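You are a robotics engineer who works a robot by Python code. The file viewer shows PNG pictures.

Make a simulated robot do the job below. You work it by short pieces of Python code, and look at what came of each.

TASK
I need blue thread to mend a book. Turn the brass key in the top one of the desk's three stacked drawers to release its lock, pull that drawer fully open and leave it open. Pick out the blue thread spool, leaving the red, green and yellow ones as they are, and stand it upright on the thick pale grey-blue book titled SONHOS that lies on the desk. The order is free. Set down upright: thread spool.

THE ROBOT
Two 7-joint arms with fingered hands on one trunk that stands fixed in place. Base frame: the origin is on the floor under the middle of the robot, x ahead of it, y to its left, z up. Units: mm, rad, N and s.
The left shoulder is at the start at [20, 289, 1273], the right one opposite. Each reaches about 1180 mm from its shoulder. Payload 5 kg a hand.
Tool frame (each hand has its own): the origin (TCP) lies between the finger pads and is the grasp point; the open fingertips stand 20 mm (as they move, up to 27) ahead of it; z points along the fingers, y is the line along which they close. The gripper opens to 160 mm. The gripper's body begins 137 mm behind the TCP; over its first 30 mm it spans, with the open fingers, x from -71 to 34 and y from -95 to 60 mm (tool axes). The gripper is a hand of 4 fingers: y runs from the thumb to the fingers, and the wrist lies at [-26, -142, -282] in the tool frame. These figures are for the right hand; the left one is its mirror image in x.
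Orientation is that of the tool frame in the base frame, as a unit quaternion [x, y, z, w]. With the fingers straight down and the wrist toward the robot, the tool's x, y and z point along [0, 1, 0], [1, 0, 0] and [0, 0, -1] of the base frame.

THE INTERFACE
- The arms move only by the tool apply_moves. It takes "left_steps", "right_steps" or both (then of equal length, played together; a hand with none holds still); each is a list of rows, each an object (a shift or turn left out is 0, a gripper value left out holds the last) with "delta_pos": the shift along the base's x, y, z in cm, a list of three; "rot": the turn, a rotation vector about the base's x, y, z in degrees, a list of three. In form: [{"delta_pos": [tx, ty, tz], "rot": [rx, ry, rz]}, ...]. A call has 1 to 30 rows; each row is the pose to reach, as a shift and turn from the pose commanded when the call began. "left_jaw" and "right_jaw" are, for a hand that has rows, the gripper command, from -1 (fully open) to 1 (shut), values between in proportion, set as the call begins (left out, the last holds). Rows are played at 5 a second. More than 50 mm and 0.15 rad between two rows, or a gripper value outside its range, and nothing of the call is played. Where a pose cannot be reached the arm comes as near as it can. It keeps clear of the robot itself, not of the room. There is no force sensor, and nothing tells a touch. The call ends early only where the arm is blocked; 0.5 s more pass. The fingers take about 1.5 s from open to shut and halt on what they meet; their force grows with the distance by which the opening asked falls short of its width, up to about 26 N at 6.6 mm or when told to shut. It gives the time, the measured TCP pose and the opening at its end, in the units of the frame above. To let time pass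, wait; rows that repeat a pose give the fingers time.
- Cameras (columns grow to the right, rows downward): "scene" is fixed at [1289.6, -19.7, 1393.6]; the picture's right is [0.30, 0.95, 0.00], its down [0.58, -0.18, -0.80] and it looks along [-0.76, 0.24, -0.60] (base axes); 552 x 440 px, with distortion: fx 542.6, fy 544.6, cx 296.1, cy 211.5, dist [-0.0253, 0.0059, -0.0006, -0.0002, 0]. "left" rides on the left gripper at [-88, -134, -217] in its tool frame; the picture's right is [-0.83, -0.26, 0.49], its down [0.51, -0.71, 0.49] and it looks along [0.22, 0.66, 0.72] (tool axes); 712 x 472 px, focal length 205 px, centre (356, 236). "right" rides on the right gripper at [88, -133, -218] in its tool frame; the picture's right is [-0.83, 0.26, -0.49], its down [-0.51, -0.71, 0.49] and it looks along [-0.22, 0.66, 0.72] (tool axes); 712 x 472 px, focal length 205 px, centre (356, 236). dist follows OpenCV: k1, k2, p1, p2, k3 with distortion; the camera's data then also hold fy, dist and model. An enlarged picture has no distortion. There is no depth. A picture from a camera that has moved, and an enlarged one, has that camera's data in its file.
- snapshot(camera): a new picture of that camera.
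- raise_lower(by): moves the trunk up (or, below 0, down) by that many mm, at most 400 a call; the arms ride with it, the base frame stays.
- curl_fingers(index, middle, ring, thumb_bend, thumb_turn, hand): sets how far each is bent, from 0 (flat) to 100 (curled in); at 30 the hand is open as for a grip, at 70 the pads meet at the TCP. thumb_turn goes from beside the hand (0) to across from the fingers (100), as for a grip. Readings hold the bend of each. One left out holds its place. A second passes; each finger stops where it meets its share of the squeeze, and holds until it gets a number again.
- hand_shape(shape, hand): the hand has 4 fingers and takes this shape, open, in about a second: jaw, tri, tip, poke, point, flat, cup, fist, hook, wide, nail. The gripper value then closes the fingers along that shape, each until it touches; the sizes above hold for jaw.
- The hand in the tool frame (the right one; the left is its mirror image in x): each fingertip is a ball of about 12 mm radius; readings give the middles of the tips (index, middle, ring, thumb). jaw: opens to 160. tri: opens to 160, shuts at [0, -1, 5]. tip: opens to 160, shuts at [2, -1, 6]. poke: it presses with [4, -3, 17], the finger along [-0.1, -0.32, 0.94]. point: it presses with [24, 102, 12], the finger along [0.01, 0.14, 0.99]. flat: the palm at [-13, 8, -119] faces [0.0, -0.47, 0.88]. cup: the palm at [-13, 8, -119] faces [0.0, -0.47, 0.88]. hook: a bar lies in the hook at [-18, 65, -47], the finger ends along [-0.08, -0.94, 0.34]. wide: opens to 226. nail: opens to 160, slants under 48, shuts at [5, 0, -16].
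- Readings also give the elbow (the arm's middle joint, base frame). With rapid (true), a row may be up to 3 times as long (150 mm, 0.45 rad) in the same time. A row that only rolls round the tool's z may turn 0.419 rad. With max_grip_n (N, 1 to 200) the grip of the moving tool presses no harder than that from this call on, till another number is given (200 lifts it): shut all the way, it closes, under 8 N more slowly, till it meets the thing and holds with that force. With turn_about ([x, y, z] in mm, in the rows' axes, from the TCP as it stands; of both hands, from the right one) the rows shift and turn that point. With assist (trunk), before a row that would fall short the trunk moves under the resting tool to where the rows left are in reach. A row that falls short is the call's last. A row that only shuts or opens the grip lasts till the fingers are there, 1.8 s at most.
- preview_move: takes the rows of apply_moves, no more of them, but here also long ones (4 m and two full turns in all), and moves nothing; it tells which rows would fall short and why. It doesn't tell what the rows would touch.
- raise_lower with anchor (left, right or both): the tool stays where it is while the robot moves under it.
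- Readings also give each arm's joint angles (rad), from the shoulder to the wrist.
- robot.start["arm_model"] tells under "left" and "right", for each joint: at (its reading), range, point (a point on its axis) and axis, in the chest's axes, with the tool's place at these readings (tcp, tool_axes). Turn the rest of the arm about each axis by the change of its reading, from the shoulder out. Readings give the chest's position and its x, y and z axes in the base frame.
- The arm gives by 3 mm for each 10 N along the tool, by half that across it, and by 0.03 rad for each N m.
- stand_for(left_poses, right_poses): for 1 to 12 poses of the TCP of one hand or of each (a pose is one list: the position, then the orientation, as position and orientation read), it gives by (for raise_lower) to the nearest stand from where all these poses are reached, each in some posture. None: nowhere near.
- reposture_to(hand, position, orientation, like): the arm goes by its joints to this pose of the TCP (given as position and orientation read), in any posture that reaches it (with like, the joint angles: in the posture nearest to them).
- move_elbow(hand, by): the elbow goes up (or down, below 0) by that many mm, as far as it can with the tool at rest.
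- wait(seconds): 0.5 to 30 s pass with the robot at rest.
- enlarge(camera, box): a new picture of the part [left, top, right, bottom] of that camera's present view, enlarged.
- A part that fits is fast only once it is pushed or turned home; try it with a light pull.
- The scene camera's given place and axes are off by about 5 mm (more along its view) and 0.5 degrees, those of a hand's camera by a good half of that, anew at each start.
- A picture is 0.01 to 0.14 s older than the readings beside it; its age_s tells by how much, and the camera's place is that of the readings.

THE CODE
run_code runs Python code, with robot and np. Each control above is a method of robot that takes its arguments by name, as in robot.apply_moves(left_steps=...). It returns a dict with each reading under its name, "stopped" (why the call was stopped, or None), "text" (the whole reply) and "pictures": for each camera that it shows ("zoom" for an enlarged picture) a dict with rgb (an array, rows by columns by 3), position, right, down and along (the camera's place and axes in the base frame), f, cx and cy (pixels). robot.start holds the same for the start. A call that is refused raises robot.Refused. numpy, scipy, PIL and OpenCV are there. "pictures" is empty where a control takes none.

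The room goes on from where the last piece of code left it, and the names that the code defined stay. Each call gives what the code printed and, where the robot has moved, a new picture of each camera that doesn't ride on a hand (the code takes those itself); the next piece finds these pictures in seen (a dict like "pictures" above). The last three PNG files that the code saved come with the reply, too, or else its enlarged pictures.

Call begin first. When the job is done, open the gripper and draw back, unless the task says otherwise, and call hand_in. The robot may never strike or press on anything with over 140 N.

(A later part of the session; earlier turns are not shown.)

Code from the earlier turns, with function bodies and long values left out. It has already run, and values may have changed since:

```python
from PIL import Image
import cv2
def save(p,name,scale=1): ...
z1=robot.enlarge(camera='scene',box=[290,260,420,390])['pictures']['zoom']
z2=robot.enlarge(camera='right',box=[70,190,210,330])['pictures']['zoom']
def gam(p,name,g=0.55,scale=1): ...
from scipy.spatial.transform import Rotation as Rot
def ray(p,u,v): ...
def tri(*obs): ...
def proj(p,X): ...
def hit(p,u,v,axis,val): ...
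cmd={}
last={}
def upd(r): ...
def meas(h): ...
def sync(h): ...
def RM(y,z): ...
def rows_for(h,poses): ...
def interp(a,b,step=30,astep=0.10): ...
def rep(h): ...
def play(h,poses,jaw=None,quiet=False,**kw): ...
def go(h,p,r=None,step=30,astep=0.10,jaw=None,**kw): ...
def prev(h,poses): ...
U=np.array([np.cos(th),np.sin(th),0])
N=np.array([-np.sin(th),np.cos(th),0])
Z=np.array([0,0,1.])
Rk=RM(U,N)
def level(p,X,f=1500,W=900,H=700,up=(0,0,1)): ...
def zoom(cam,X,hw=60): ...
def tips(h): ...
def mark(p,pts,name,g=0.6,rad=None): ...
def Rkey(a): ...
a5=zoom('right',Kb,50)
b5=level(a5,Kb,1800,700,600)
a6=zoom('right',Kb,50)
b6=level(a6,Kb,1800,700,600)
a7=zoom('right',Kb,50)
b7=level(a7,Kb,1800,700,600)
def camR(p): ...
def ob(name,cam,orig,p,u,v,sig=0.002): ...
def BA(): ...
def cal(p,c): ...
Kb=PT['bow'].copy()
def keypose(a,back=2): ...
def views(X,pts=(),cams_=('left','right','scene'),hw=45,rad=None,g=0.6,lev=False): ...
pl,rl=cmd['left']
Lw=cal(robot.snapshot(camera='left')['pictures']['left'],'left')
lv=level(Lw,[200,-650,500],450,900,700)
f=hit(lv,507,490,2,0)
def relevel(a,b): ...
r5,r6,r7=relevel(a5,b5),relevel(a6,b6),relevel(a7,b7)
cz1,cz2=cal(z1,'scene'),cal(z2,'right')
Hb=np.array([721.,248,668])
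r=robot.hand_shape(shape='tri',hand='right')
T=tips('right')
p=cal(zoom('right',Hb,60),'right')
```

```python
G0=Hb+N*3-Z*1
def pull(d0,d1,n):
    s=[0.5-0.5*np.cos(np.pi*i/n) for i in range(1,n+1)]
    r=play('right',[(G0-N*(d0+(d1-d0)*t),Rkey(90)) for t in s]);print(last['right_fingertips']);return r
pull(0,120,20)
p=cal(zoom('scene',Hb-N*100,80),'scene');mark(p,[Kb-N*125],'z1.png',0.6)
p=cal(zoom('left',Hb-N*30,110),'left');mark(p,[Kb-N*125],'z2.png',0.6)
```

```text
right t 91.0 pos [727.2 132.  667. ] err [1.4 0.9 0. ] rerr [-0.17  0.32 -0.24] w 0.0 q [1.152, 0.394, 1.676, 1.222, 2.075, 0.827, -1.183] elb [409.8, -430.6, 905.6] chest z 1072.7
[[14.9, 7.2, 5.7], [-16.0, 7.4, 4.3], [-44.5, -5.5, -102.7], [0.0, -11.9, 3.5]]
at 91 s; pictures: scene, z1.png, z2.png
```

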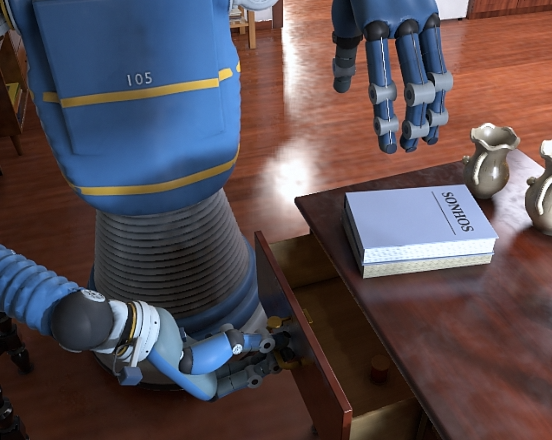

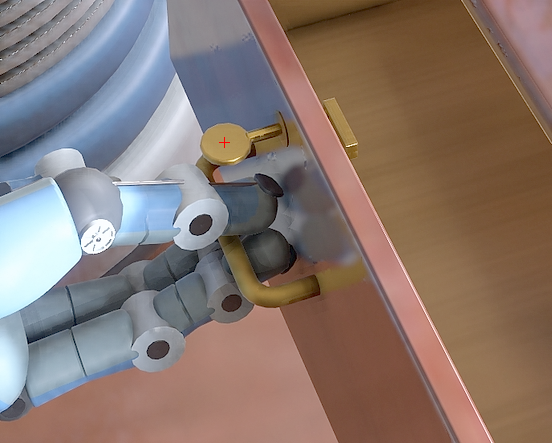

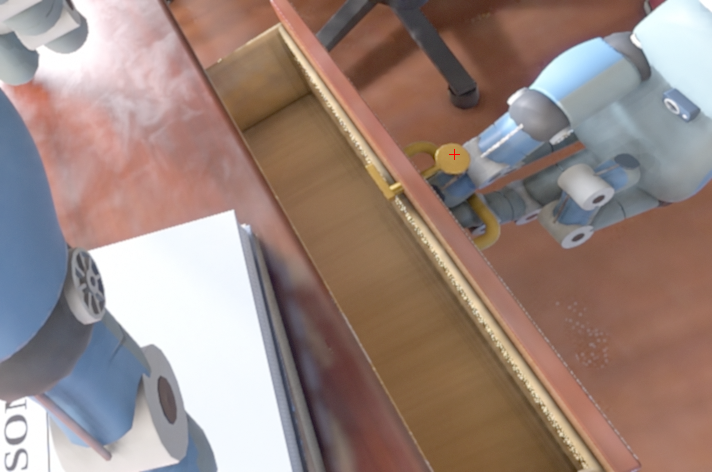

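```python
d=120
def lag(): return float((meas('right')[0]-cmd['right'][0])@N)
while d<420:
    st=20 if d<200 else 12
    s=[0.5-0.5*np.cos(np.pi*i/4) for i in range(1,5)]
    r=play('right',[(G0-N*(d+st*t),Rkey(90)) for t in s],quiet=True);d+=st
    ft=np.array(last['right_fingertips']);gap=ft[:2,1].mean()-ft[3,1]
    print(d,'lag',round(lag(),1),'gap',round(gap,1),'err',meas('right')[0]-cmd['right'][0],last['right_elbow'])
    if r['stopped'] or lag()>3.5 or gap>22.5:break
p=cal(zoom('scene',Hb-N*d,80),'scene');mark(p,[Kb-N*(d+5)],'z1.png',0.6)
p=cal(robot.snapshot(camera='left')['pictures']['left'],'left');gam(p,'z2.png',0.6,1.5)
```

```text
140 lag 2.0 gap 19.2 err [0.78 1.98 0.9 ] [404.8, -444.3, 904.0]
160 lag 1.6 gap 19.3 err [ 0.06  1.57 -0.4 ] [402.2, -454.6, 902.5]
180 lag 3.1 gap 19.3 err [ 0.44  3.15 -0.2 ] [396.0, -467.1, 905.0]
200 lag 1.7 gap 19.4 err [ 1.22  1.73 -0.7 ] [393.0, -478.9, 906.0]
212 lag -0.1 gap 18.7 err [ 1.43 -0.08 -0.6 ] [385.9, -486.5, 906.6]
224 lag 2.3 gap 18.7 err [0.04 2.31 0.6 ] [381.3, -493.7, 906.3]
236 lag 0.4 gap 18.7 err [ 0.95  0.4  -0.5 ] [380.7, -497.6, 905.7]
248 lag 0.3 gap 19.1 err [-0.15  0.29  0.  ] [378.1, -504.8, 905.0]
260 lag 0.1 gap 19.1 err [0.06 0.08 0.1 ] [372.0, -509.8, 907.8]
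272 lag 1.6 gap 19.1 err [-0.03  1.57  1.8 ] [368.2, -517.0, 909.4]
284 lag 1.9 gap 19.0 err [-1.02  1.86  0.5 ] [369.1, -517.8, 909.4]
296 lag 1.6 gap 18.4 err [0.89 1.65 0.4 ] [361.9, -525.8, 910.9]
308 lag 0.7 gap 19.4 err [0.99 0.74 1.  ] [361.4, -533.3, 909.7]
320 lag 9.1 gap 18.6 err [0.1  9.13 0.4 ] [360.2, -530.2, 908.8]
at 108 s; pictures: scene, z1.png, z2.png
```

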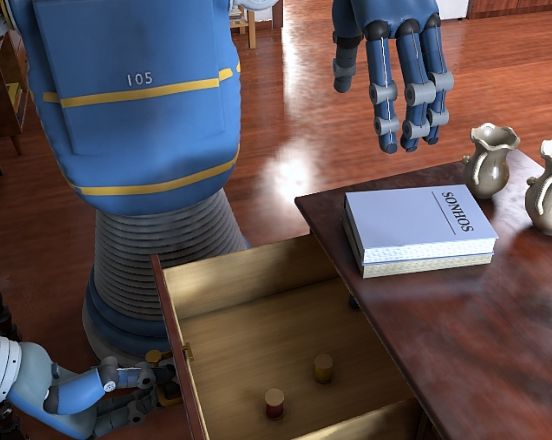

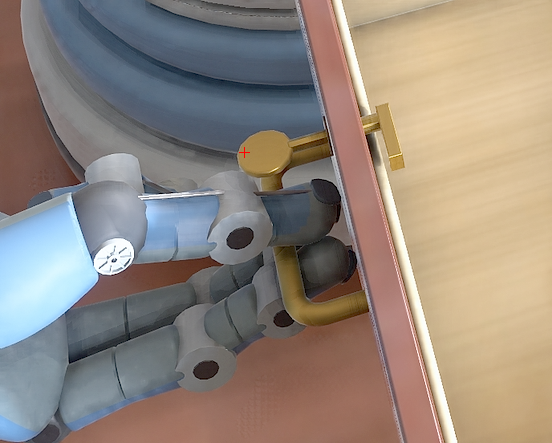

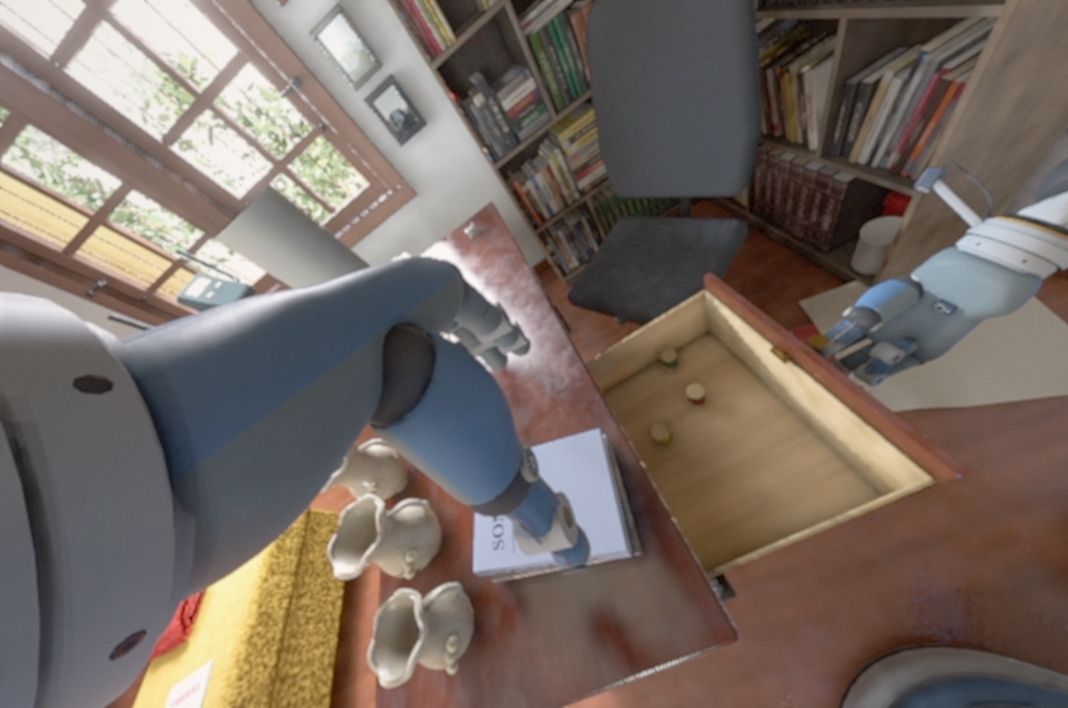

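```python
def keypic(nm):
    p=cal(robot.enlarge(camera='scene',box=[110,315,210,395])['pictures']['zoom'],'scene');gam(p,nm,0.6);return p
k0=keypic('k0.png')
play('right',[(G0-N*323,Rkey(90))]*3);print(lag())
k1=keypic('k1.png')
play('right',[(G0-N*x,Rkey(90)) for x in (319,316,314)]);print(lag())
play('right',[(G0-N*314-Z*2,Rkey(90))]*4,jaw=0.70);print(lag(),tips('right'))
go('right',G0-N*380-Z*2,step=10)
k2=keypic('k2.png')
im=np.hstack([np.asarray(Image.open(f'k{i}.png'))[:,150:500] for i in range(3)]);Image.fromarray(im).save('z1.png')
import os
for i in range(3):os.remove(f'k{i}.png')
```

```text
right t 108.5 pos [733.7 -58.8 668. ] err [-0.42 12.93  1.  ] rerr [0.16 0.08 0.32] w 0.2 q [1.103, 0.653, 1.772, 1.232, 2.19, 1.023, -1.417] elb [357.0, -534.2, 909.5] chest z 1073.5
12.937273447705028
right t 109.4 pos [733.9 -58.4 667.6] err [0.15 4.34 0.6 ] rerr [-0.    0.24 -0.16] w 0.3 q [1.107, 0.651, 1.768, 1.234, 2.185, 1.019, -1.408] elb [356.2, -532.2, 906.8] chest z 1074.1
4.328736297179524
right t 111.5 pos [735.6 -60.7 665.6] err [1.85 2.04 0.6 ] rerr [-0.    0.08 -0.16] w 24.5 q [1.101, 0.653, 1.772, 1.229, 2.187, 1.018, -1.417] elb [359.4, -533.0, 911.2] chest z 1073.7
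1.9609642572810175 [[ 749.93  -54.15  641.28]
 [ 721.24  -55.14  640.72]
 [ 694.66 -149.13  676.06]
 [ 735.46  -56.1   691.6 ]]
right t 113.5 pos [ 736.4 -126.3  664.6] err [-0.06  2.38 -0.4 ] rerr [ 0.    0.   -0.24] w 24.5 q [1.089, 0.717, 1.798, 1.187, 2.227, 1.096, -1.503] elb [340.3, -558.6, 913.6] chest z 1073.7
at 114 s; pictures: scene, z1.png
```

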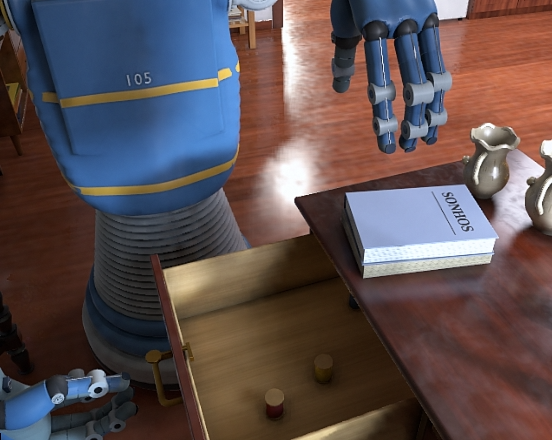

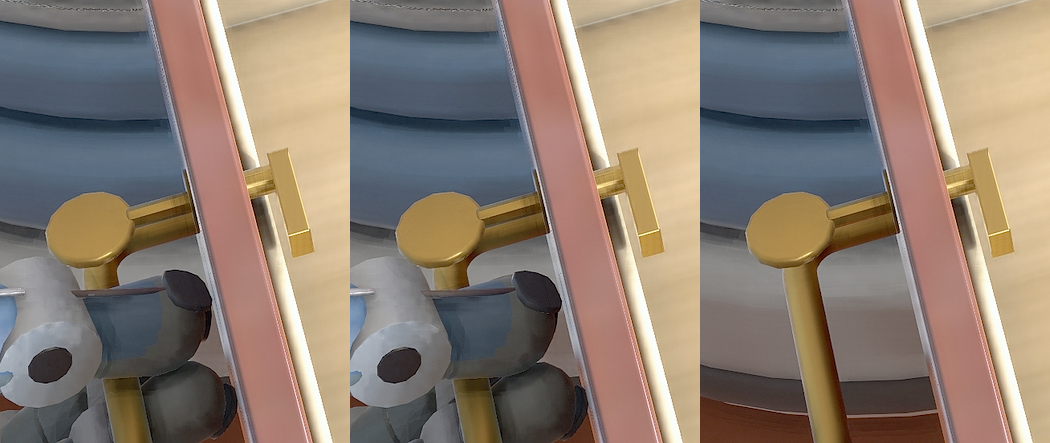

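```python
go('right',np.array([735,-150,880.]),step=30)
go('right',np.array([700,60,900.]),step=35)
B0=cal(robot.snapshot(camera='right')['pictures']['right'],'right');gam(B0,'r.png',0.6,1.5)
Xs=hit(cal(seen['scene'],'scene'),352,301,2,640);print(Xs)
bz0=cal(zoom('right',Xs,50),'right');gam(level(bz0,Xs,1800,700,600),'z1.png',0.6)
sz0=cal(zoom('scene',Xs,45),'scene');gam(sz0,'z2.png',0.6)
```

```text
right t 115.7 pos [ 736.3 -146.7  880.2] err [1.3 3.3 0.2] rerr [-0.49  0.07 -0.32] w 24.5 q [1.353, 0.843, 1.822, 1.379, 2.255, 1.232, -1.225] elb [334.7, -600.4, 1012.3] chest z 1073.7
right t 118.1 pos [700.2  63.  902. ] err [0.2 3.  2. ] rerr [ 0.    0.   -0.24] w 24.5 q [1.417, 0.632, 1.742, 1.562, 2.108, 0.969, -0.887] elb [400.0, -525.6, 1019.3] chest z 1072.8
[646.58 297.37 640.  ]
at 118 s; pictures: scene, r.png, z1.png, z2.png
```

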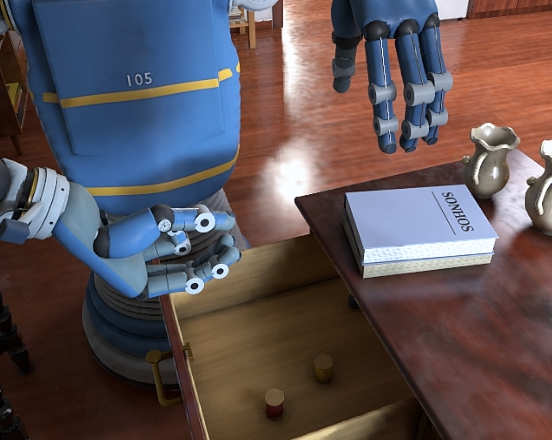

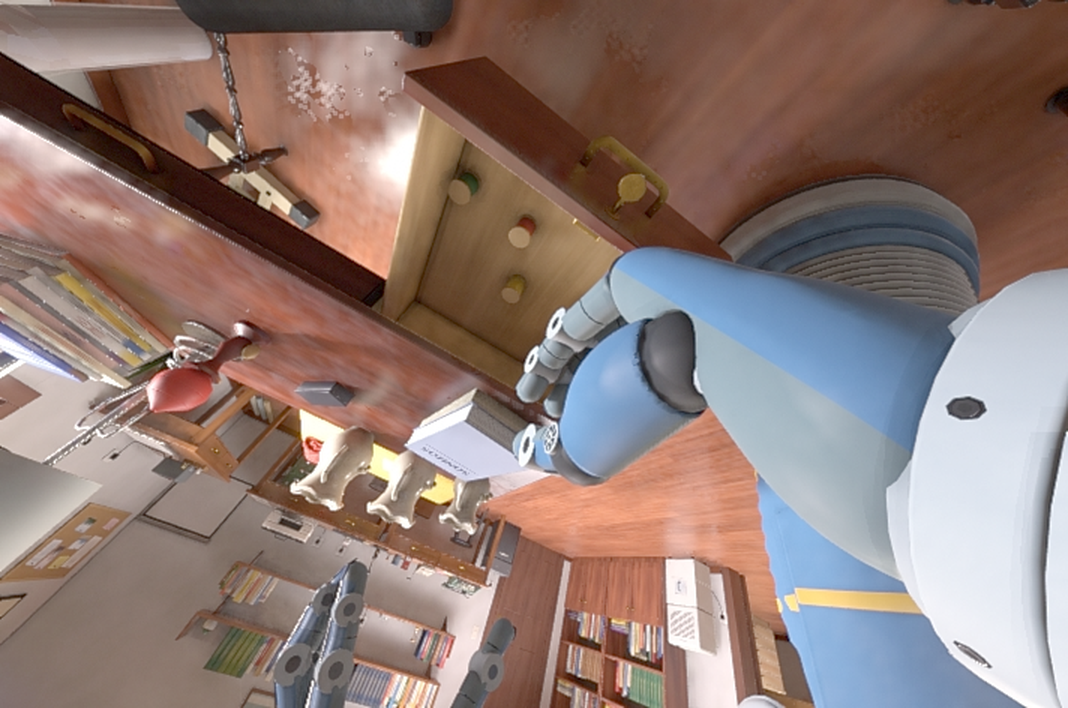

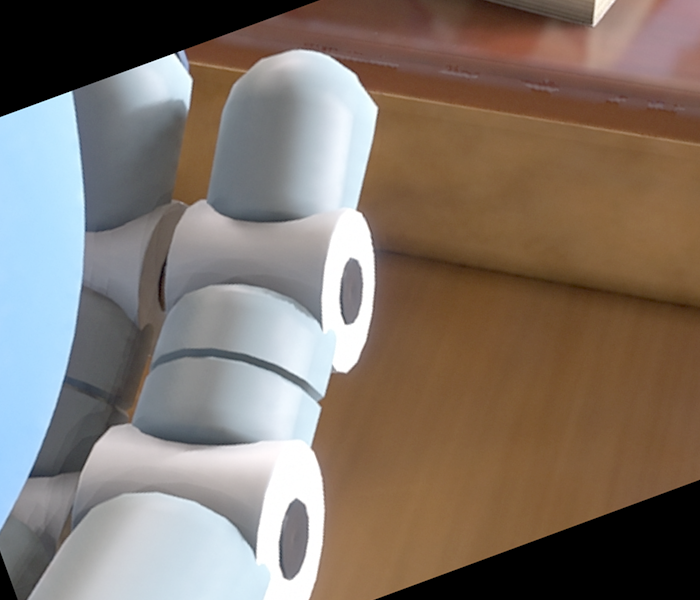

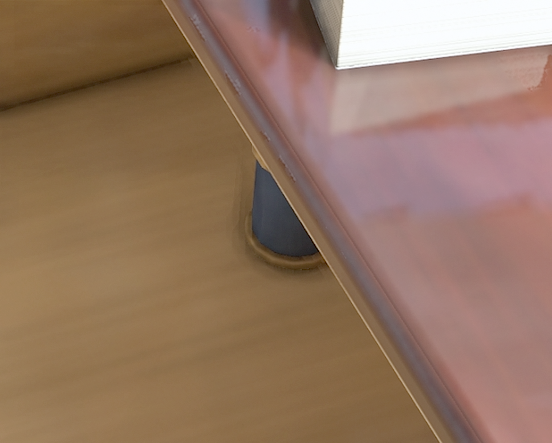

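```python
def lvl(p,X,f,W=800,H=640): return level(p,X,f,W,H)
go('right',np.array([520,60,880.]),step=35)
B1=cal(robot.snapshot(camera='right')['pictures']['right'],'right');gam(B1,'r.png',0.6,1.5)
bz1=cal(zoom('right',Xs,50),'right');v1=lvl(bz1,Xs,2200);gam(v1,'z1.png',0.6)
go('right',np.array([600,130,840.]),Rot.from_rotvec([0,0,0])*Rkey(90),step=35)
go('right',np.array([520,130,840.]),step=35)
B2=cal(robot.snapshot(camera='right')['pictures']['right'],'right')
bz2=cal(zoom('right',Xs,50),'right');v2=lvl(bz2,Xs,2200);gam(v2,'z2.png',0.6)
```

```text
right t 119.9 pos [520.3  59.9 878.1] err [ 0.3 -0.1 -1.9] rerr [-0.16 -0.17 -0.41] w 24.5 q [1.421, 0.857, 1.632, 2.115, 1.874, 0.726, -0.538] elb [335.8, -605.7, 1025.5] chest z 1070.7
right t 121.3 pos [600.8 129.2 841. ] err [ 0.8 -0.8  1. ] rerr [-0.    0.08 -0.  ] w 24.5 q [1.381, 0.628, 1.623, 1.822, 1.911, 0.735, -0.656] elb [392.4, -525.0, 1002.1] chest z 1071.4
right t 122.5 pos [520.2 129.8 839.6] err [ 0.2 -0.2 -0.4] rerr [-0.16 -0.08 -0.49] w 24.5 q [1.4, 0.696, 1.552, 2.059, 1.707, 0.632, -0.405] elb [380.9, -550.7, 1013.3] chest z 1075.8
at 123 s; pictures: scene, r.png, z1.png, z2.png
```

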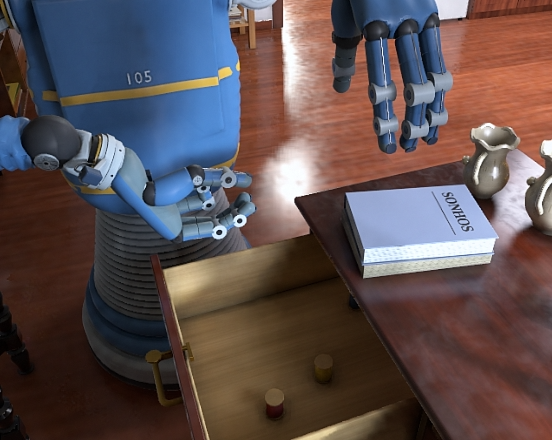

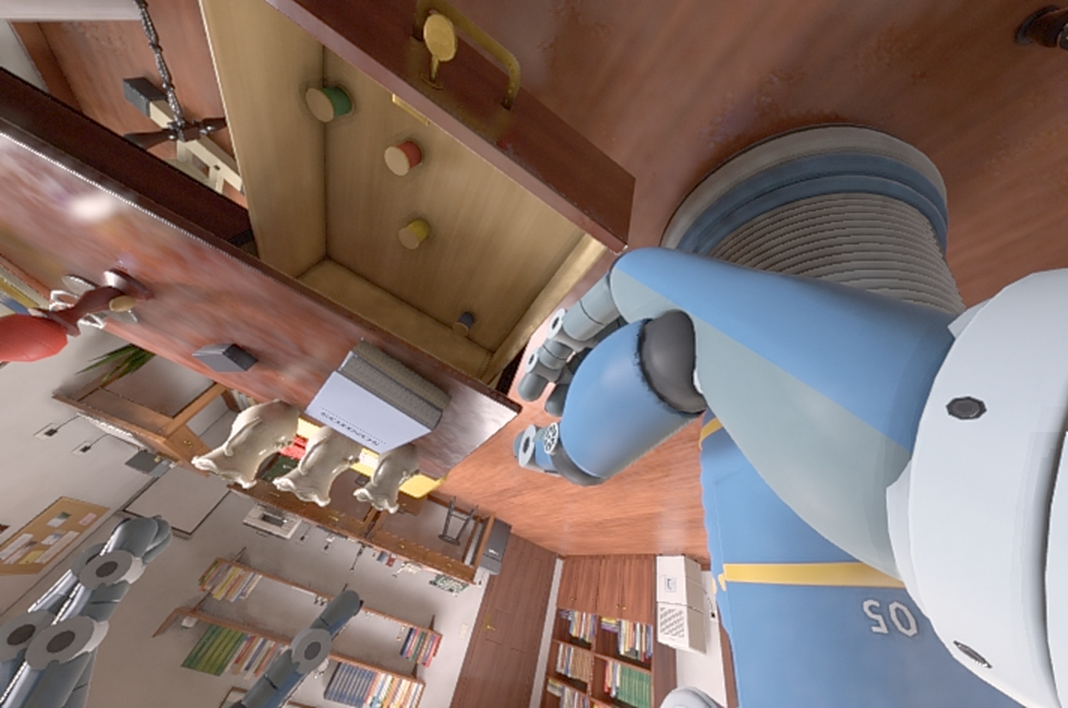

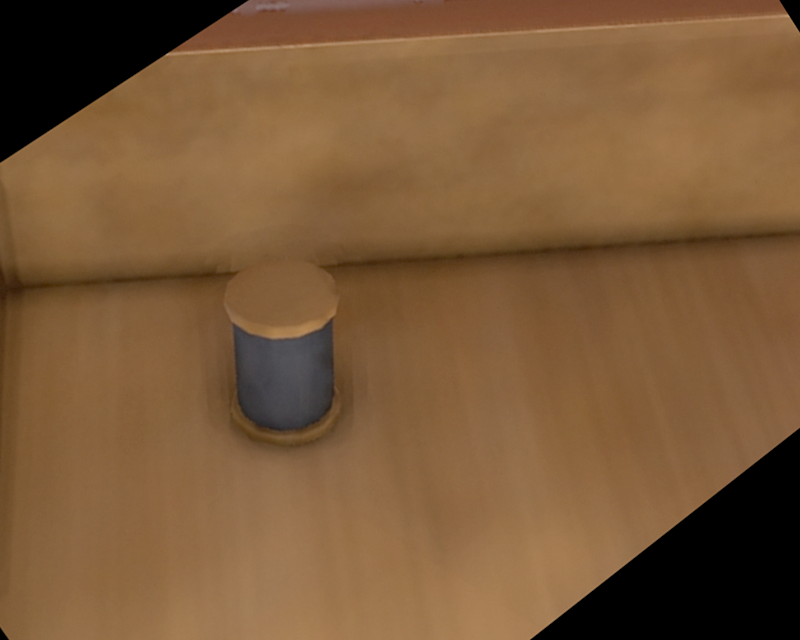

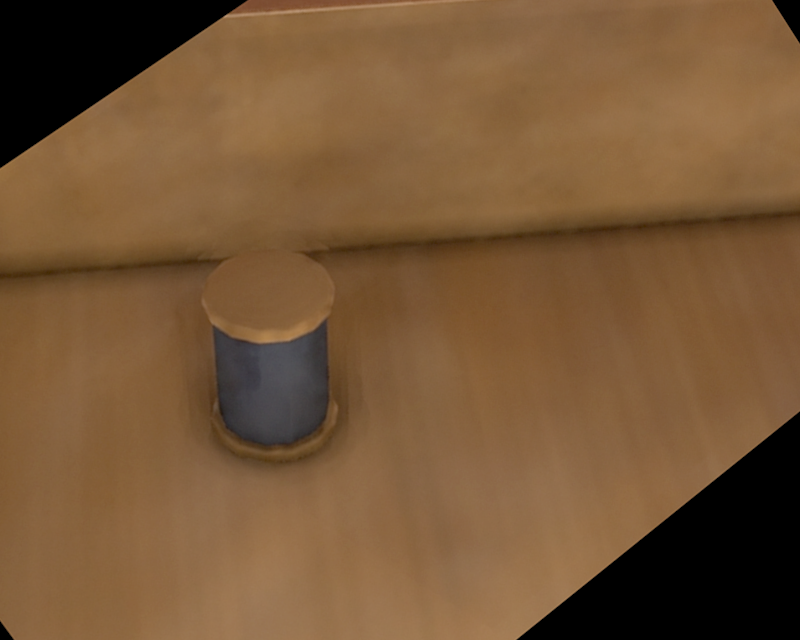

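```python
print('bottom centre',tri((v1,286,405),(v2,275,415),(sz0,291,238)))
Sb=tri((v1,286,405),(v2,275,415),(sz0,291,238))[0]
print('top',hit(v1,282,294,1,Sb[1]),hit(v2,268,290,1,Sb[1]))
print('dia',114/2200*np.linalg.norm(v1['position']-Sb-Z*35),131/2200*np.linalg.norm(v2['position']-Sb-Z*35),'thread',97/2200*np.linalg.norm(v1['position']-Sb-Z*20))
Sc=cal(seen['scene'],'scene')
SP={}
for nm,o in dict(yellow=[(Sc,323,361),(B1,411/1.5,238/1.5),(B0,510/1.5,295/1.5)],red=[(Sc,274,396),(B1,397/1.5,161/1.5),(B0,519/1.5,237/1.5)],green=[(B1,320/1.5,104/1.5),(B0,459/1.5,192/1.5)]).items():
    SP[nm],e=tri(*o);print(nm,SP[nm],e)
zf=Sb[2]-2
print('floor corners',hit(v1,10,290,2,zf),hit(v1,790,236,2,zf),hit(B1,327/1.5,258/1.5,2,zf),hit(B1,323/1.5,50/1.5,2,zf),hit(B1,580/1.5,240/1.5,2,zf),hit(Sc,180,318,2,zf))
print('front panel top near corner',tri((Sc,154,256),(B1,624/1.5,250/1.5)))
print('side top', hit(Sc,165,269,0,525),hit(Sc,310,235,0,512))
Kopen=Kb-N*316;print(Kopen)
def toD(X): X=np.array(X)-Kb;return np.array([X@U,X@N,X[2]+Kb[2]])
for X in (Sb,*SP.values()):print(toD(X))
```

```text
bottom centre (array([616.14, 321.32, 588.8 ]), array([1.18, 0.59, 0.75]))
top [615.46 321.32 631.14] [616.62 321.32 630.59]
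dia 31.84508758151615 31.857750156614838 thread 27.523619619870868
yellow [753.05 201.25 628.68] [1.75 2.76 3.07]
red [794.36 101.59 630.54] [1.85 0.9  1.56]
green [896.6  102.74 626.11] [0.29 0.29]
floor corners [531.48 383.32 586.8 ] [777.74 394.   586.8 ] [905.99 404.27 586.8 ] [922.16  65.62 586.8 ] [541.25  55.22 586.8 ] [541.38 -17.67 586.8 ]
front panel top near corner (array([533.76, -41.15, 749.15]), array([0.58, 0.58]))
side top [525.   -27.52 705.4 ] [512.   258.44 704.23]
[734.25 -66.81 729.26]
[-102.09   76.65  588.8 ]
[ 29.78 -48.94 628.68]
[  66.96 -150.2   630.54]
[ 169.17 -153.25  626.11]
at 123 s; pictures: none, as the robot has not moved
```

```python
def Rg(psi,phi,roll=0):
    return Rot.from_rotvec(Z*np.radians(psi))*Rot.from_rotvec(-U*np.radians(phi))*Rot.from_rotvec(N*np.radians(roll))*Rk
go('right',np.array([700,60,930.]),step=35)
r=robot.hand_shape(shape='tip',hand='right');upd(r)
play('right',[cmd['right']]*5,jaw=0.35);print(last['right_fingertips'],last['right_bend'])
HV=[]
def toolcam(p,h='right'):
    P,Rr=meas(h);q=dict(p);q['position']=Rr.inv().apply(np.array(p['position'])-P)
    for k in('right','down','along'):q[k]=Rr.inv().apply(np.array(p[k]))
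    return q
def handview(cam,hw):
    P,Rr=meas('right');p=cal(zoom(cam,P+Rr.apply([-10,-40,-120]),hw),cam);q=toolcam(p);HV.append(q);print(len(HV)-1,cam,q['position']);return q
gam(handview('scene',190),'z1.png',0.7,2)
go('right',np.array([700,100,900.]),Rg(0,30))
gam(handview('scene',190),'z2.png',0.7,2)
gam(handview('left',130),'z3.png',0.7,1.5)
```

```text
right t 124.5 pos [699.8  58.5 930.4] err [-0.2 -1.5  0.4] rerr [ 0.    0.   -0.08] w 24.5 q [1.459, 0.634, 1.756, 1.559, 2.131, 1.005, -0.866] elb [399.3, -525.0, 1034.0] chest z 1069.9
right t 128.2 pos [700.5  59.3 931.1] err [ 0.5 -0.7  1.1] rerr [-0.16 -0.   -0.08] w 51.9 q [1.457, 0.637, 1.756, 1.564, 2.126, 0.998, -0.86] elb [396.7, -527.4, 1037.3] chest z 1070.0
[[-0.1, 38.7, 5.8], [-15.1, -6.6, -74.3], [-44.3, -10.4, -86.8], [-0.4, -40.1, 5.1]] [57.0, 93.0, 95.0, 58.0, 100.0]
0 scene [ 587.25 -461.83 -103.61]
right t 132.2 pos [700.3 101.  897.9] err [ 0.3  1.  -2.1] rerr [ 0.2  -0.02 -0.21] w 51.9 q [1.41, 0.668, 1.649, 1.899, 0.81, 0.534, -1.21] elb [387.5, -538.9, 1017.2] chest z 1072.6
1 scene [ 358.71  586.34 -369.82]
2 left [ 367.11 -170.19  -88.22]
at 132 s; pictures: scene, z1.png, z2.png, z3.png
```

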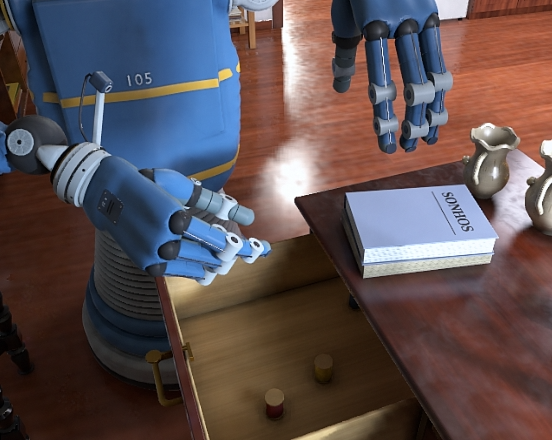

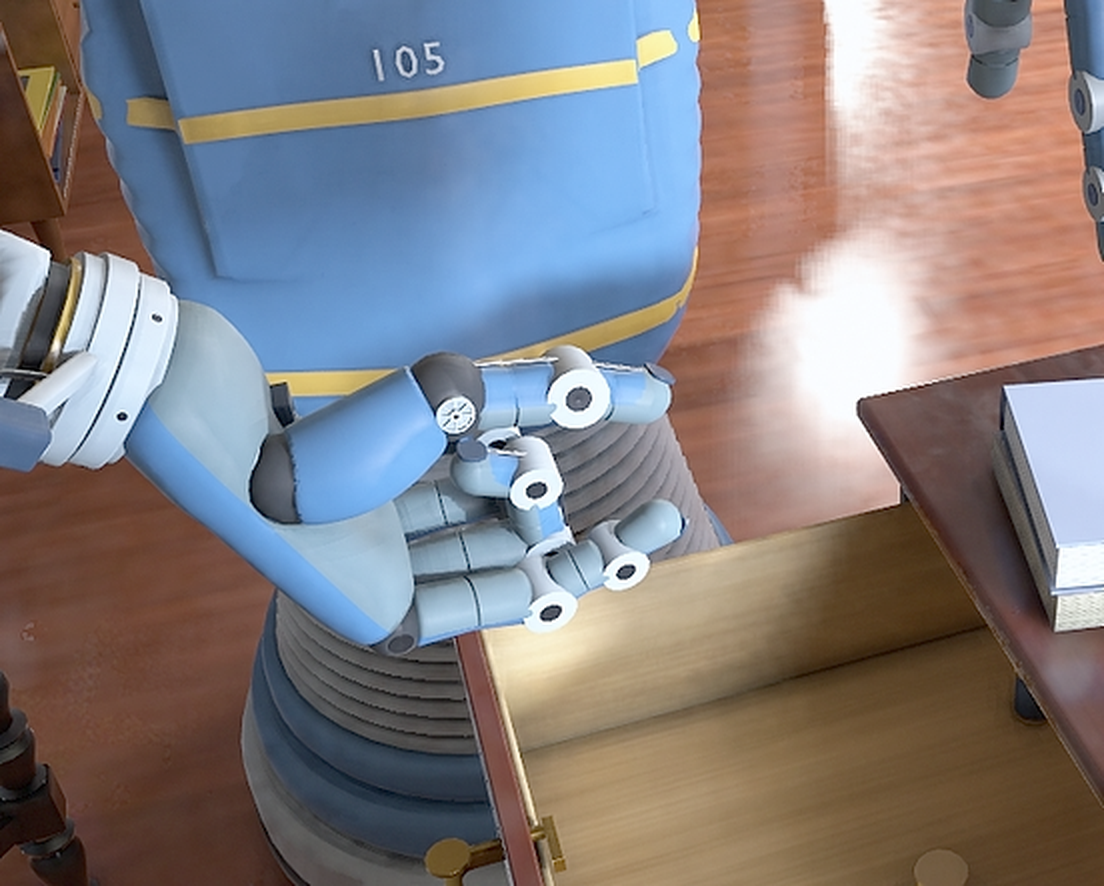

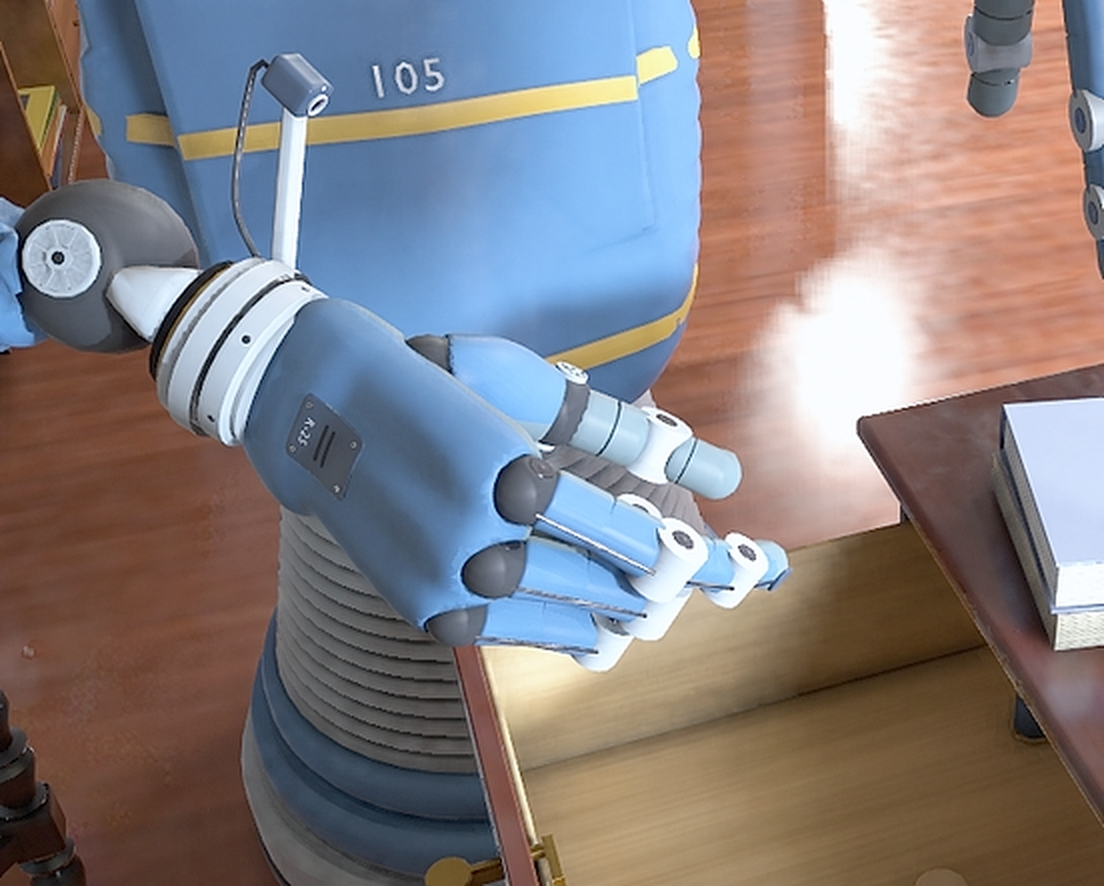

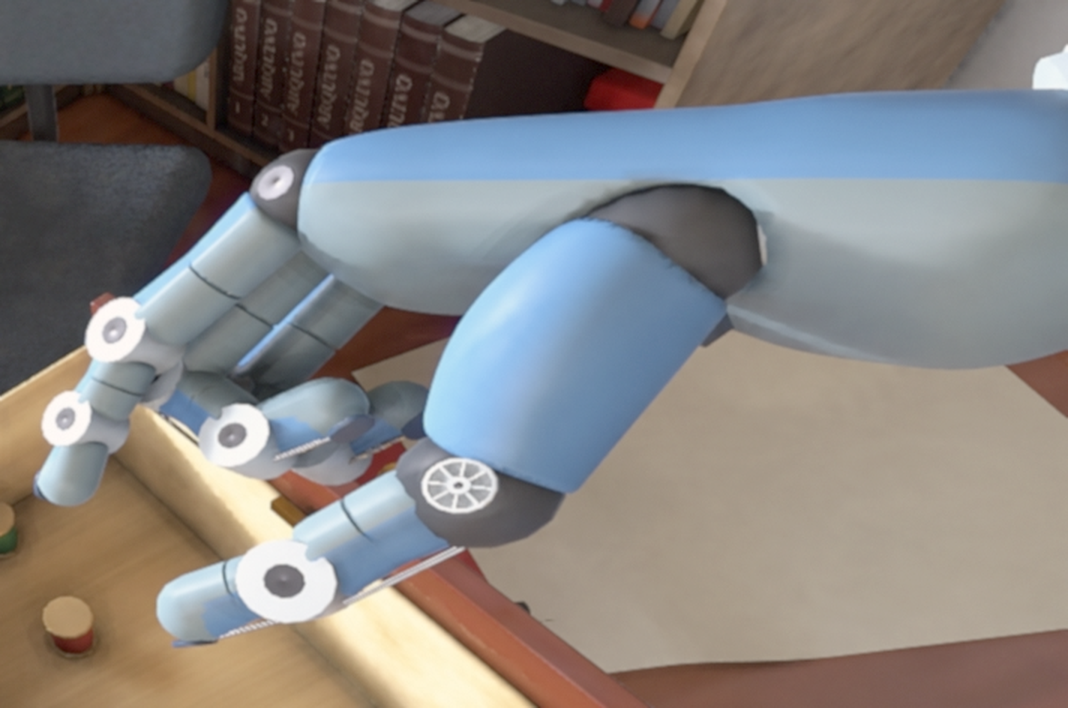

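```python
h0,h1,h2=HV
def t3(nm,a=None,b=None,c=None):
    o=[]
    if a:o.append((h0,a[0]/2,a[1]/2))
    if b:o.append((h1,b[0]/2,b[1]/2))
    if c:o.append((h2,c[0]/1.5,c[1]/1.5))
    X,e=tri(*o);print(nm,X,e);return X
t3('idx DIP face',(626,572),(747,552),(66,418))
t3('idx PIP face',(552,613),(683,539),(114,330))
t3('idx MCP face',(398,643),(541,468),(275,181))
t3('th IP face',(578,398),(667,420),(284,580))
t3('th MP face',(455,415),(571,371),(459,486))
t3('mid DIP face',(536,489),(645,505),(233,434))
t3('th base',(278,478),(430,362),(690,240))
t3('mid PIP',(545,535),(655,607),(150,375))
t3('ring PIP',(510,500),(603,642))
t3('ring DIP',(500,440),None,(335,455))
t3('mid tip',(475,470),None,(335,410))
for x in (-45,-50,-55):print(x,hit(h1,603/2,642/2,0,x),hit(h1,457/2,622/2,0,x))
print(hit(h1,495/2,570/2,0,-18))
print(proj(h1,[88,-133,-218])*2,proj(h1,[-26,-142,-282])*2)
```

```text
idx DIP face [ 15.49  50.39 -15.12] [1.28 0.25 1.26]
idx PIP face [ 21.2   59.97 -54.08] [1.25 0.29 1.23]
idx MCP face [  32.21   46.64 -124.73] [1.41 0.29 1.24]
th IP face [ 15.02 -56.27 -27.01] [1.28 0.29 1.3 ]
th MP face [ 22.71 -66.48 -80.97] [1.69 0.73 1.86]
mid DIP face [ -1.42   2.79 -49.35] [1.46 1.53 0.81]
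th base [  17.65  -48.49 -156.63] [1.7  2.14 2.11]
mid PIP [-22.96  54.1  -46.12] [3.72 0.51 3.72]
ring PIP [-52.42  47.29 -58.95] [1.08 1.08]
ring DIP [ -3.13 -27.97 -63.92] [0.72 0.72]
mid tip [  1.64 -17.64 -76.45] [0.32 0.32]
-45 [-45.    56.91 -63.36] [ -45.     60.39 -134.13]
-50 [-50.    50.35 -59.56] [ -50.     53.88 -131.21]
-55 [-55.    43.8  -55.77] [ -55.     47.37 -128.3 ]
[ -18.     55.16 -126.54]
[329.   106.65] [112.28 264.77]
at 132 s; pictures: none, as the robot has not moved
```

```python
def caps(a,ra,b,rb,n=5): return [(np.array(a)+(np.array(b)-np.array(a))*t,ra+(rb-ra)*t) for t in np.linspace(0,1,n)]
PARTS={}
PARTS['index']=caps((0,39,6),12,(3,50,-15),16,3)+caps((3,50,-15),16,(8,60,-54),18)+caps((8,60,-54),18,(17,48,-124),17)
PARTS['thumb']=caps((0,-40,5),13,(0,-56,-27),20,3)+caps((0,-56,-27),20,(3,-67,-83),22)+caps((3,-67,-83),22,(8,-58,-120),27,3)+caps((8,-58,-120),27,(12,-48,-150),24,3)
PARTS['middle']=caps((-18,55,-126),15,(-18,52,-48),18)+caps((-18,52,-48),18,(-16,8,-48),16)+caps((-16,8,-48),16,(-15,-7,-74),12,3)
PARTS['ring']=caps((-52,50,-130),15,(-49,48,-59),18)+caps((-49,48,-59),18,(-45,5,-60),16)+caps((-45,5,-60),16,(-44,-10,-87),12,3)
PARTS['palm']=sum([caps((x,35,-130),22,(x*0.8-6,-70,-190),30,6) for x in (-55,-20,14)],[])
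PARTS['wrist']=caps((-26,-85,-210),45,(-26,-142,-282),48)
PARTS['cam']=caps((88,-133,-218),16,(95,-156,-243),20,3)+caps((88,-140,-228),10,(10,-105,-235),10)
SPH=np.array([c for k in PARTS for c,r in PARTS[k]]);RAD=np.array([r for k in PARTS for c,r in PARTS[k]]);LAB=[k for k in PARTS for c in PARTS[k]]
DM=np.array([U,N,Z])
def toDn(X): return (X-np.array([Kb[0],Kb[1],0]))@DM.T
def fromD(X): return np.array(X,float)@DM+np.array([Kb[0],Kb[1],0])
BOX=dict(floor=[(-196,-270,570),(200,150,587)],lwall=[(-197,-270,570),(-184,150,720)],rwall=[(190,-270,570),(203,150,720)],back=[(-196,142,570),(200,155,720)],
 cab=[(-225,29,100),(-198,500,758)],top=[(-252,0,758),(1000,500,777)],rail=[(-225,29,750),(225,60,758)],book=[(-155,25,777),(50,270,837)],front=[(-202,-290,575),(205,-262,750)],cam=[(-10,-270,720),(30,-245,740)])
for nm,X in SP.items():
    c=toDn(X);BOX[nm]=[(c[0]-16,c[1]-16,587),(c[0]+16,c[1]+16,632)]
def clear(p,r,skip=()):
    X=toDn(p+r.apply(SPH));out=[]
    for nm,(lo,hi) in BOX.items():
        if nm in skip: continue
        q=np.maximum(np.array(lo)-X,X-np.array(hi));dd=np.linalg.norm(np.maximum(q,0),axis=1)+np.minimum(q.max(1),0)-RAD
        i=dd.argmin();out.append((round(float(dd[i]),1),nm,LAB[i]))
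    return sorted(out)
Sxy=np.array([616.2,321.3])
PIN2=np.array([0,-0.5,5.5])
def gp(psi,phi,roll,zg):
    r=Rg(psi,phi,roll);return np.array([*Sxy,zg])-r.apply(PIN2),r
res=[]
for psi in range(-20,41,5):
    for phi in range(20,52,3):
        for roll in (-15,-10,-5,0,5,10,15):
            c=clear(*gp(psi,phi,roll,617));res.append((c[0][0],psi,phi,roll,c[:4]))
res.sort(reverse=True)
for x in res[:8]:print(x)
print()
for x in [x for x in res if x[3]==0][:6]:print(x)
print()
for x in [x for x in res if abs(x[3])==5][:4]:print(x)
# overlay
for i,(h,s) in enumerate(((h0,2),(h1,2))):
    a=cv2.resize(np.asarray(h['rgb']).astype(np.uint8),None,fx=s,fy=s)
    for c,r in zip(SPH,RAD):
        u,v=proj(h,c)*s;cv2.circle(a,(int(u),int(v)),int(s*r*h['f']/((c-h['position'])@h['along'])),(255,0,0),1)
    Image.fromarray(a).save(f'z{i+1}.png')
```

```text
(14.7, 20, 41, 0, [(14.7, 'top', 'palm'), (16.4, 'lwall', 'wrist'), (17.3, 'floor', 'thumb'), (21.5, 'rail', 'palm')])
(14.3, 20, 41, 5, [(14.3, 'floor', 'ring'), (15.8, 'top', 'palm'), (17.3, 'lwall', 'thumb'), (21.6, 'yellow', 'ring')])
(14.1, 25, 41, 5, [(14.1, 'top', 'palm'), (14.3, 'floor', 'ring'), (17.8, 'yellow', 'ring'), (20.7, 'rail', 'palm')])
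(13.7, 20, 41, -5, [(13.7, 'top', 'palm'), (14.7, 'floor', 'thumb'), (15.5, 'lwall', 'wrist'), (18.5, 'rail', 'index')])
(13.0, 25, 41, 0, [(13.0, 'top', 'palm'), (17.3, 'floor', 'thumb'), (18.0, 'rail', 'palm'), (19.0, 'yellow', 'palm')])
(12.9, 25, 38, 0, [(12.9, 'yellow', 'palm'), (13.1, 'floor', 'ring'), (15.5, 'front', 'wrist'), (19.9, 'top', 'palm')])
(12.2, 20, 41, -10, [(12.2, 'floor', 'thumb'), (12.4, 'front', 'wrist'), (12.8, 'top', 'palm'), (14.4, 'lwall', 'wrist')])
(12.1, 25, 41, -5, [(12.1, 'top', 'palm'), (14.7, 'floor', 'thumb'), (15.4, 'rail', 'palm'), (18.3, 'front', 'wrist')])

(14.7, 20, 41, 0, [(14.7, 'top', 'palm'), (16.4, 'lwall', 'wrist'), (17.3, 'floor', 'thumb'), (21.5, 'rail', 'palm')])
(13.0, 25, 41, 0, [(13.0, 'top', 'palm'), (17.3, 'floor', 'thumb'), (18.0, 'rail', 'palm'), (19.0, 'yellow', 'palm')])
(12.9, 25, 38, 0, [(12.9, 'yellow', 'palm'), (13.1, 'floor', 'ring'), (15.5, 'front', 'wrist'), (19.9, 'top', 'palm')])
(11.8, 30, 41, 0, [(11.8, 'top', 'palm'), (14.8, 'rail', 'palm'), (14.9, 'yellow', 'palm'), (17.3, 'floor', 'thumb')])
(11.4, 20, 38, 0, [(11.4, 'lwall', 'wrist'), (13.1, 'floor', 'ring'), (17.1, 'yellow', 'ring'), (18.6, 'front', 'wrist')])
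(11.0, 40, 38, 0, [(11.0, 'yellow', 'palm'), (13.1, 'floor', 'ring'), (14.2, 'top', 'palm'), (16.8, 'rail', 'palm')])

(14.3, 20, 41, 5, [(14.3, 'floor', 'ring'), (15.8, 'top', 'palm'), (17.3, 'lwall', 'thumb'), (21.6, 'yellow', 'ring')])
(14.1, 25, 41, 5, [(14.1, 'top', 'palm'), (14.3, 'floor', 'ring'), (17.8, 'yellow', 'ring'), (20.7, 'rail', 'palm')])
(13.7, 20, 41, -5, [(13.7, 'top', 'palm'), (14.7, 'floor', 'thumb'), (15.5, 'lwall', 'wrist'), (18.5, 'rail', 'index')])
(12.1, 25, 41, -5, [(12.1, 'top', 'palm'), (14.7, 'floor', 'thumb'), (15.4, 'rail', 'palm'), (18.3, 'front', 'wrist')])
at 132 s; pictures: z1.png, z2.png
```

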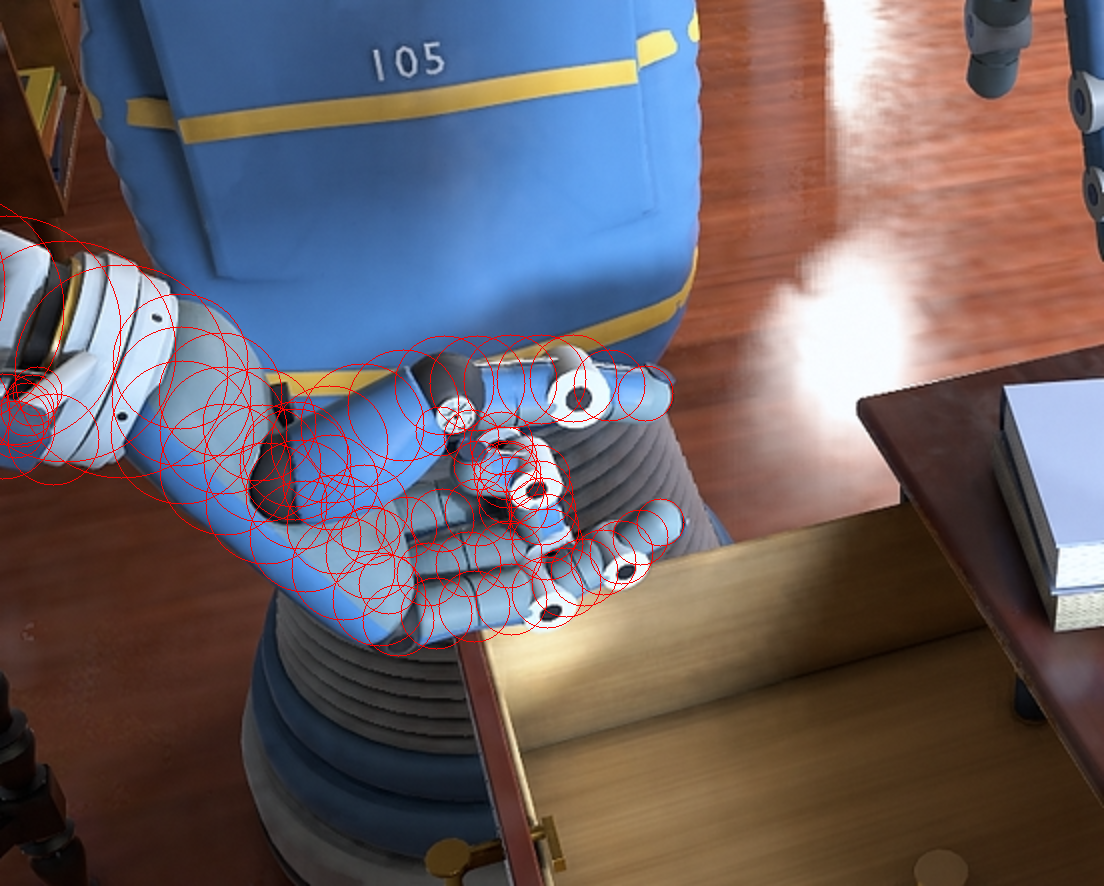

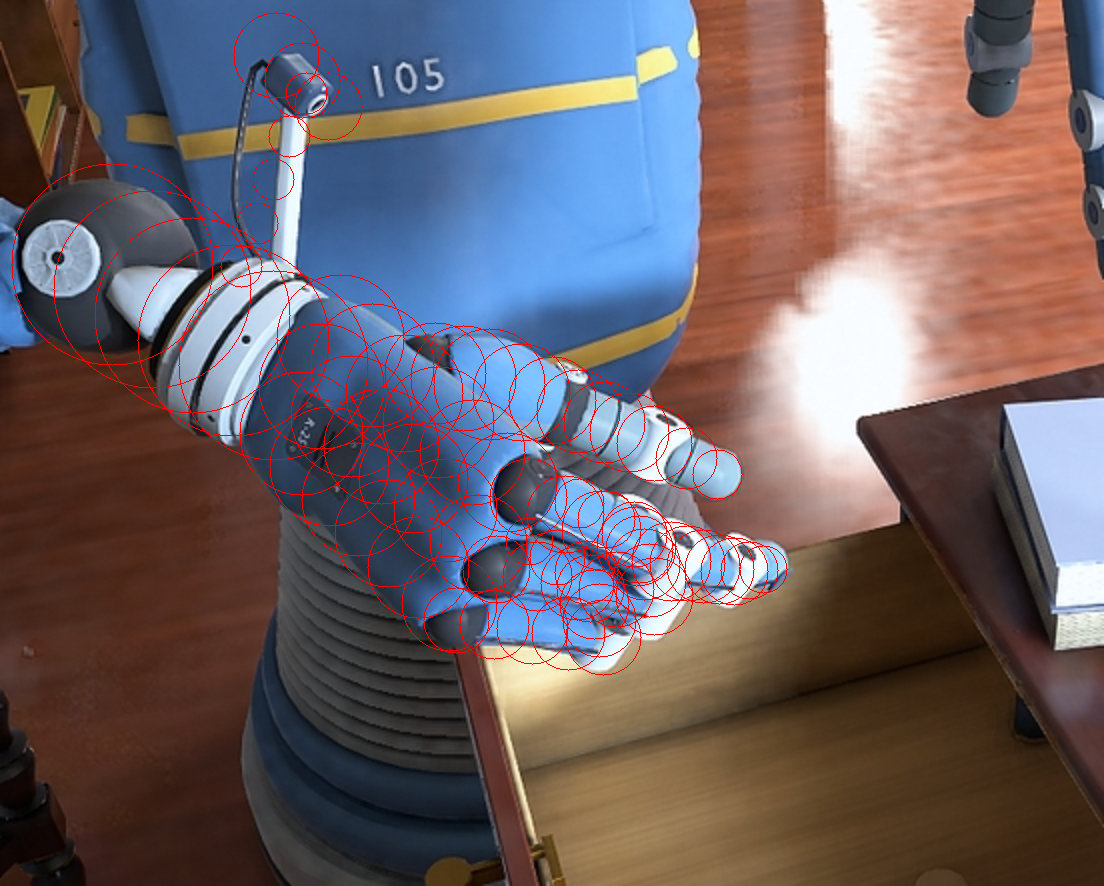

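```python
go('left',np.array([560,520,1130.]),rl)
Pg,Rgr=gp(20,41,0,617);zt=Rgr.apply([0,0,1]);print(Pg,zt)
for s in (0,15,30,50,75,100,130,160,200,250,300):print(s,clear(Pg-zt*s,Rgr)[:4])
Ppre=Pg-zt*200
way=[(Ppre+Z*130,Rgr),(Ppre,Rgr)]
print(min(clear(*q)[0] for q in interp(cmd['right'],way[0])+interp(way[0],way[1])))
Pbk=np.array([660,380,837+30.])
prev('right',way+[(Pg,Rgr),(Ppre,Rgr),(Ppre+Z*180,Rgr),(Pbk+Z*50,Rgr),(Pbk,Rgr)])
go('right',*way[0]);go('right',*way[1],step=20)
Sm=np.array([*Sxy,610])
c1=cal(zoom('right',Sm,50),'right');w1=lvl(c1,Sm,2000);mark(w1,[[*Sxy,631],[*Sxy,587]],'z1.png')
gam(cal(robot.snapshot(camera='left')['pictures']['left'],'left'),'l.png',0.7,1.5)
```

```text
left t 135.0 pos [ 558.2  519.6 1133.1] err [-1.8 -0.4  3.1] rerr [-0.32 -0.32 -0.08] w 159.7 q [2.985, -0.105, -0.74, 1.836, 0.801, -0.869, -1.091] elb [118.9, 264.6, 1512.1] chest z 1072.0
[618.24 317.65 620.61] [-0.29  0.7  -0.66]
0 [(14.7, 'top', 'palm'), (16.4, 'lwall', 'wrist'), (17.3, 'floor', 'thumb'), (21.5, 'rail', 'palm')]
15 [(11.0, 'top', 'palm'), (20.6, 'rail', 'index'), (22.1, 'lwall', 'thumb'), (22.1, 'yellow', 'ring')]
30 [(7.6, 'top', 'palm'), (21.7, 'rail', 'index'), (22.5, 'yellow', 'ring'), (25.9, 'lwall', 'thumb')]
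50 [(8.8, 'top', 'index'), (22.4, 'yellow', 'ring'), (23.0, 'rail', 'index'), (29.1, 'front', 'wrist')]
75 [(9.2, 'top', 'index'), (24.9, 'rail', 'index'), (27.9, 'yellow', 'ring'), (34.0, 'front', 'wrist')]
100 [(10.9, 'top', 'index'), (27.7, 'rail', 'index'), (38.6, 'front', 'wrist'), (40.4, 'yellow', 'ring')]
130 [(14.8, 'top', 'index'), (35.1, 'rail', 'index'), (38.3, 'front', 'palm'), (46.2, 'book', 'index')]
160 [(22.1, 'top', 'index'), (40.2, 'front', 'palm'), (46.2, 'rail', 'index'), (47.4, 'cam', 'palm')]
200 [(40.3, 'top', 'index'), (52.2, 'front', 'palm'), (54.3, 'cam', 'palm'), (68.4, 'rail', 'index')]
250 [(67.6, 'front', 'palm'), (70.5, 'cam', 'ring'), (74.9, 'top', 'index'), (99.8, 'book', 'index')]
300 [(74.4, 'front', 'ring'), (74.5, 'cam', 'ring'), (115.6, 'top', 'index'), (135.3, 'book', 'index')]
(39.4, 'top', 'index')
every row is in reach
right fingertips at the last pose, as now bent (base frame): [[693.0, 399.0, 863.0], [680.0, 317.0, 903.0], [686.0, 288.0, 889.0], [622.0, 369.0, 863.0]]
right t 136.8 pos [675.6 178.4 878.9] err [-0.04  0.35 -2.92] rerr [ 0.24 -0.1  -0.02] w 51.9 q [1.66, 0.457, 1.393, 1.648, 1.63, 0.4, -2.047] elb [435.2, -456.5, 1105.3] chest z 1072.8
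right t 138.8 pos [675.4 176.8 751. ] err [-0.24 -1.25 -0.82] rerr [0.5  0.03 0.02] w 51.9 q [1.506, 0.426, 1.311, 1.58, 1.522, 0.253, -2.072] elb [441.4, -443.4, 1039.2] chest z 1072.8
at 139 s; pictures: scene, z1.png, l.png
```

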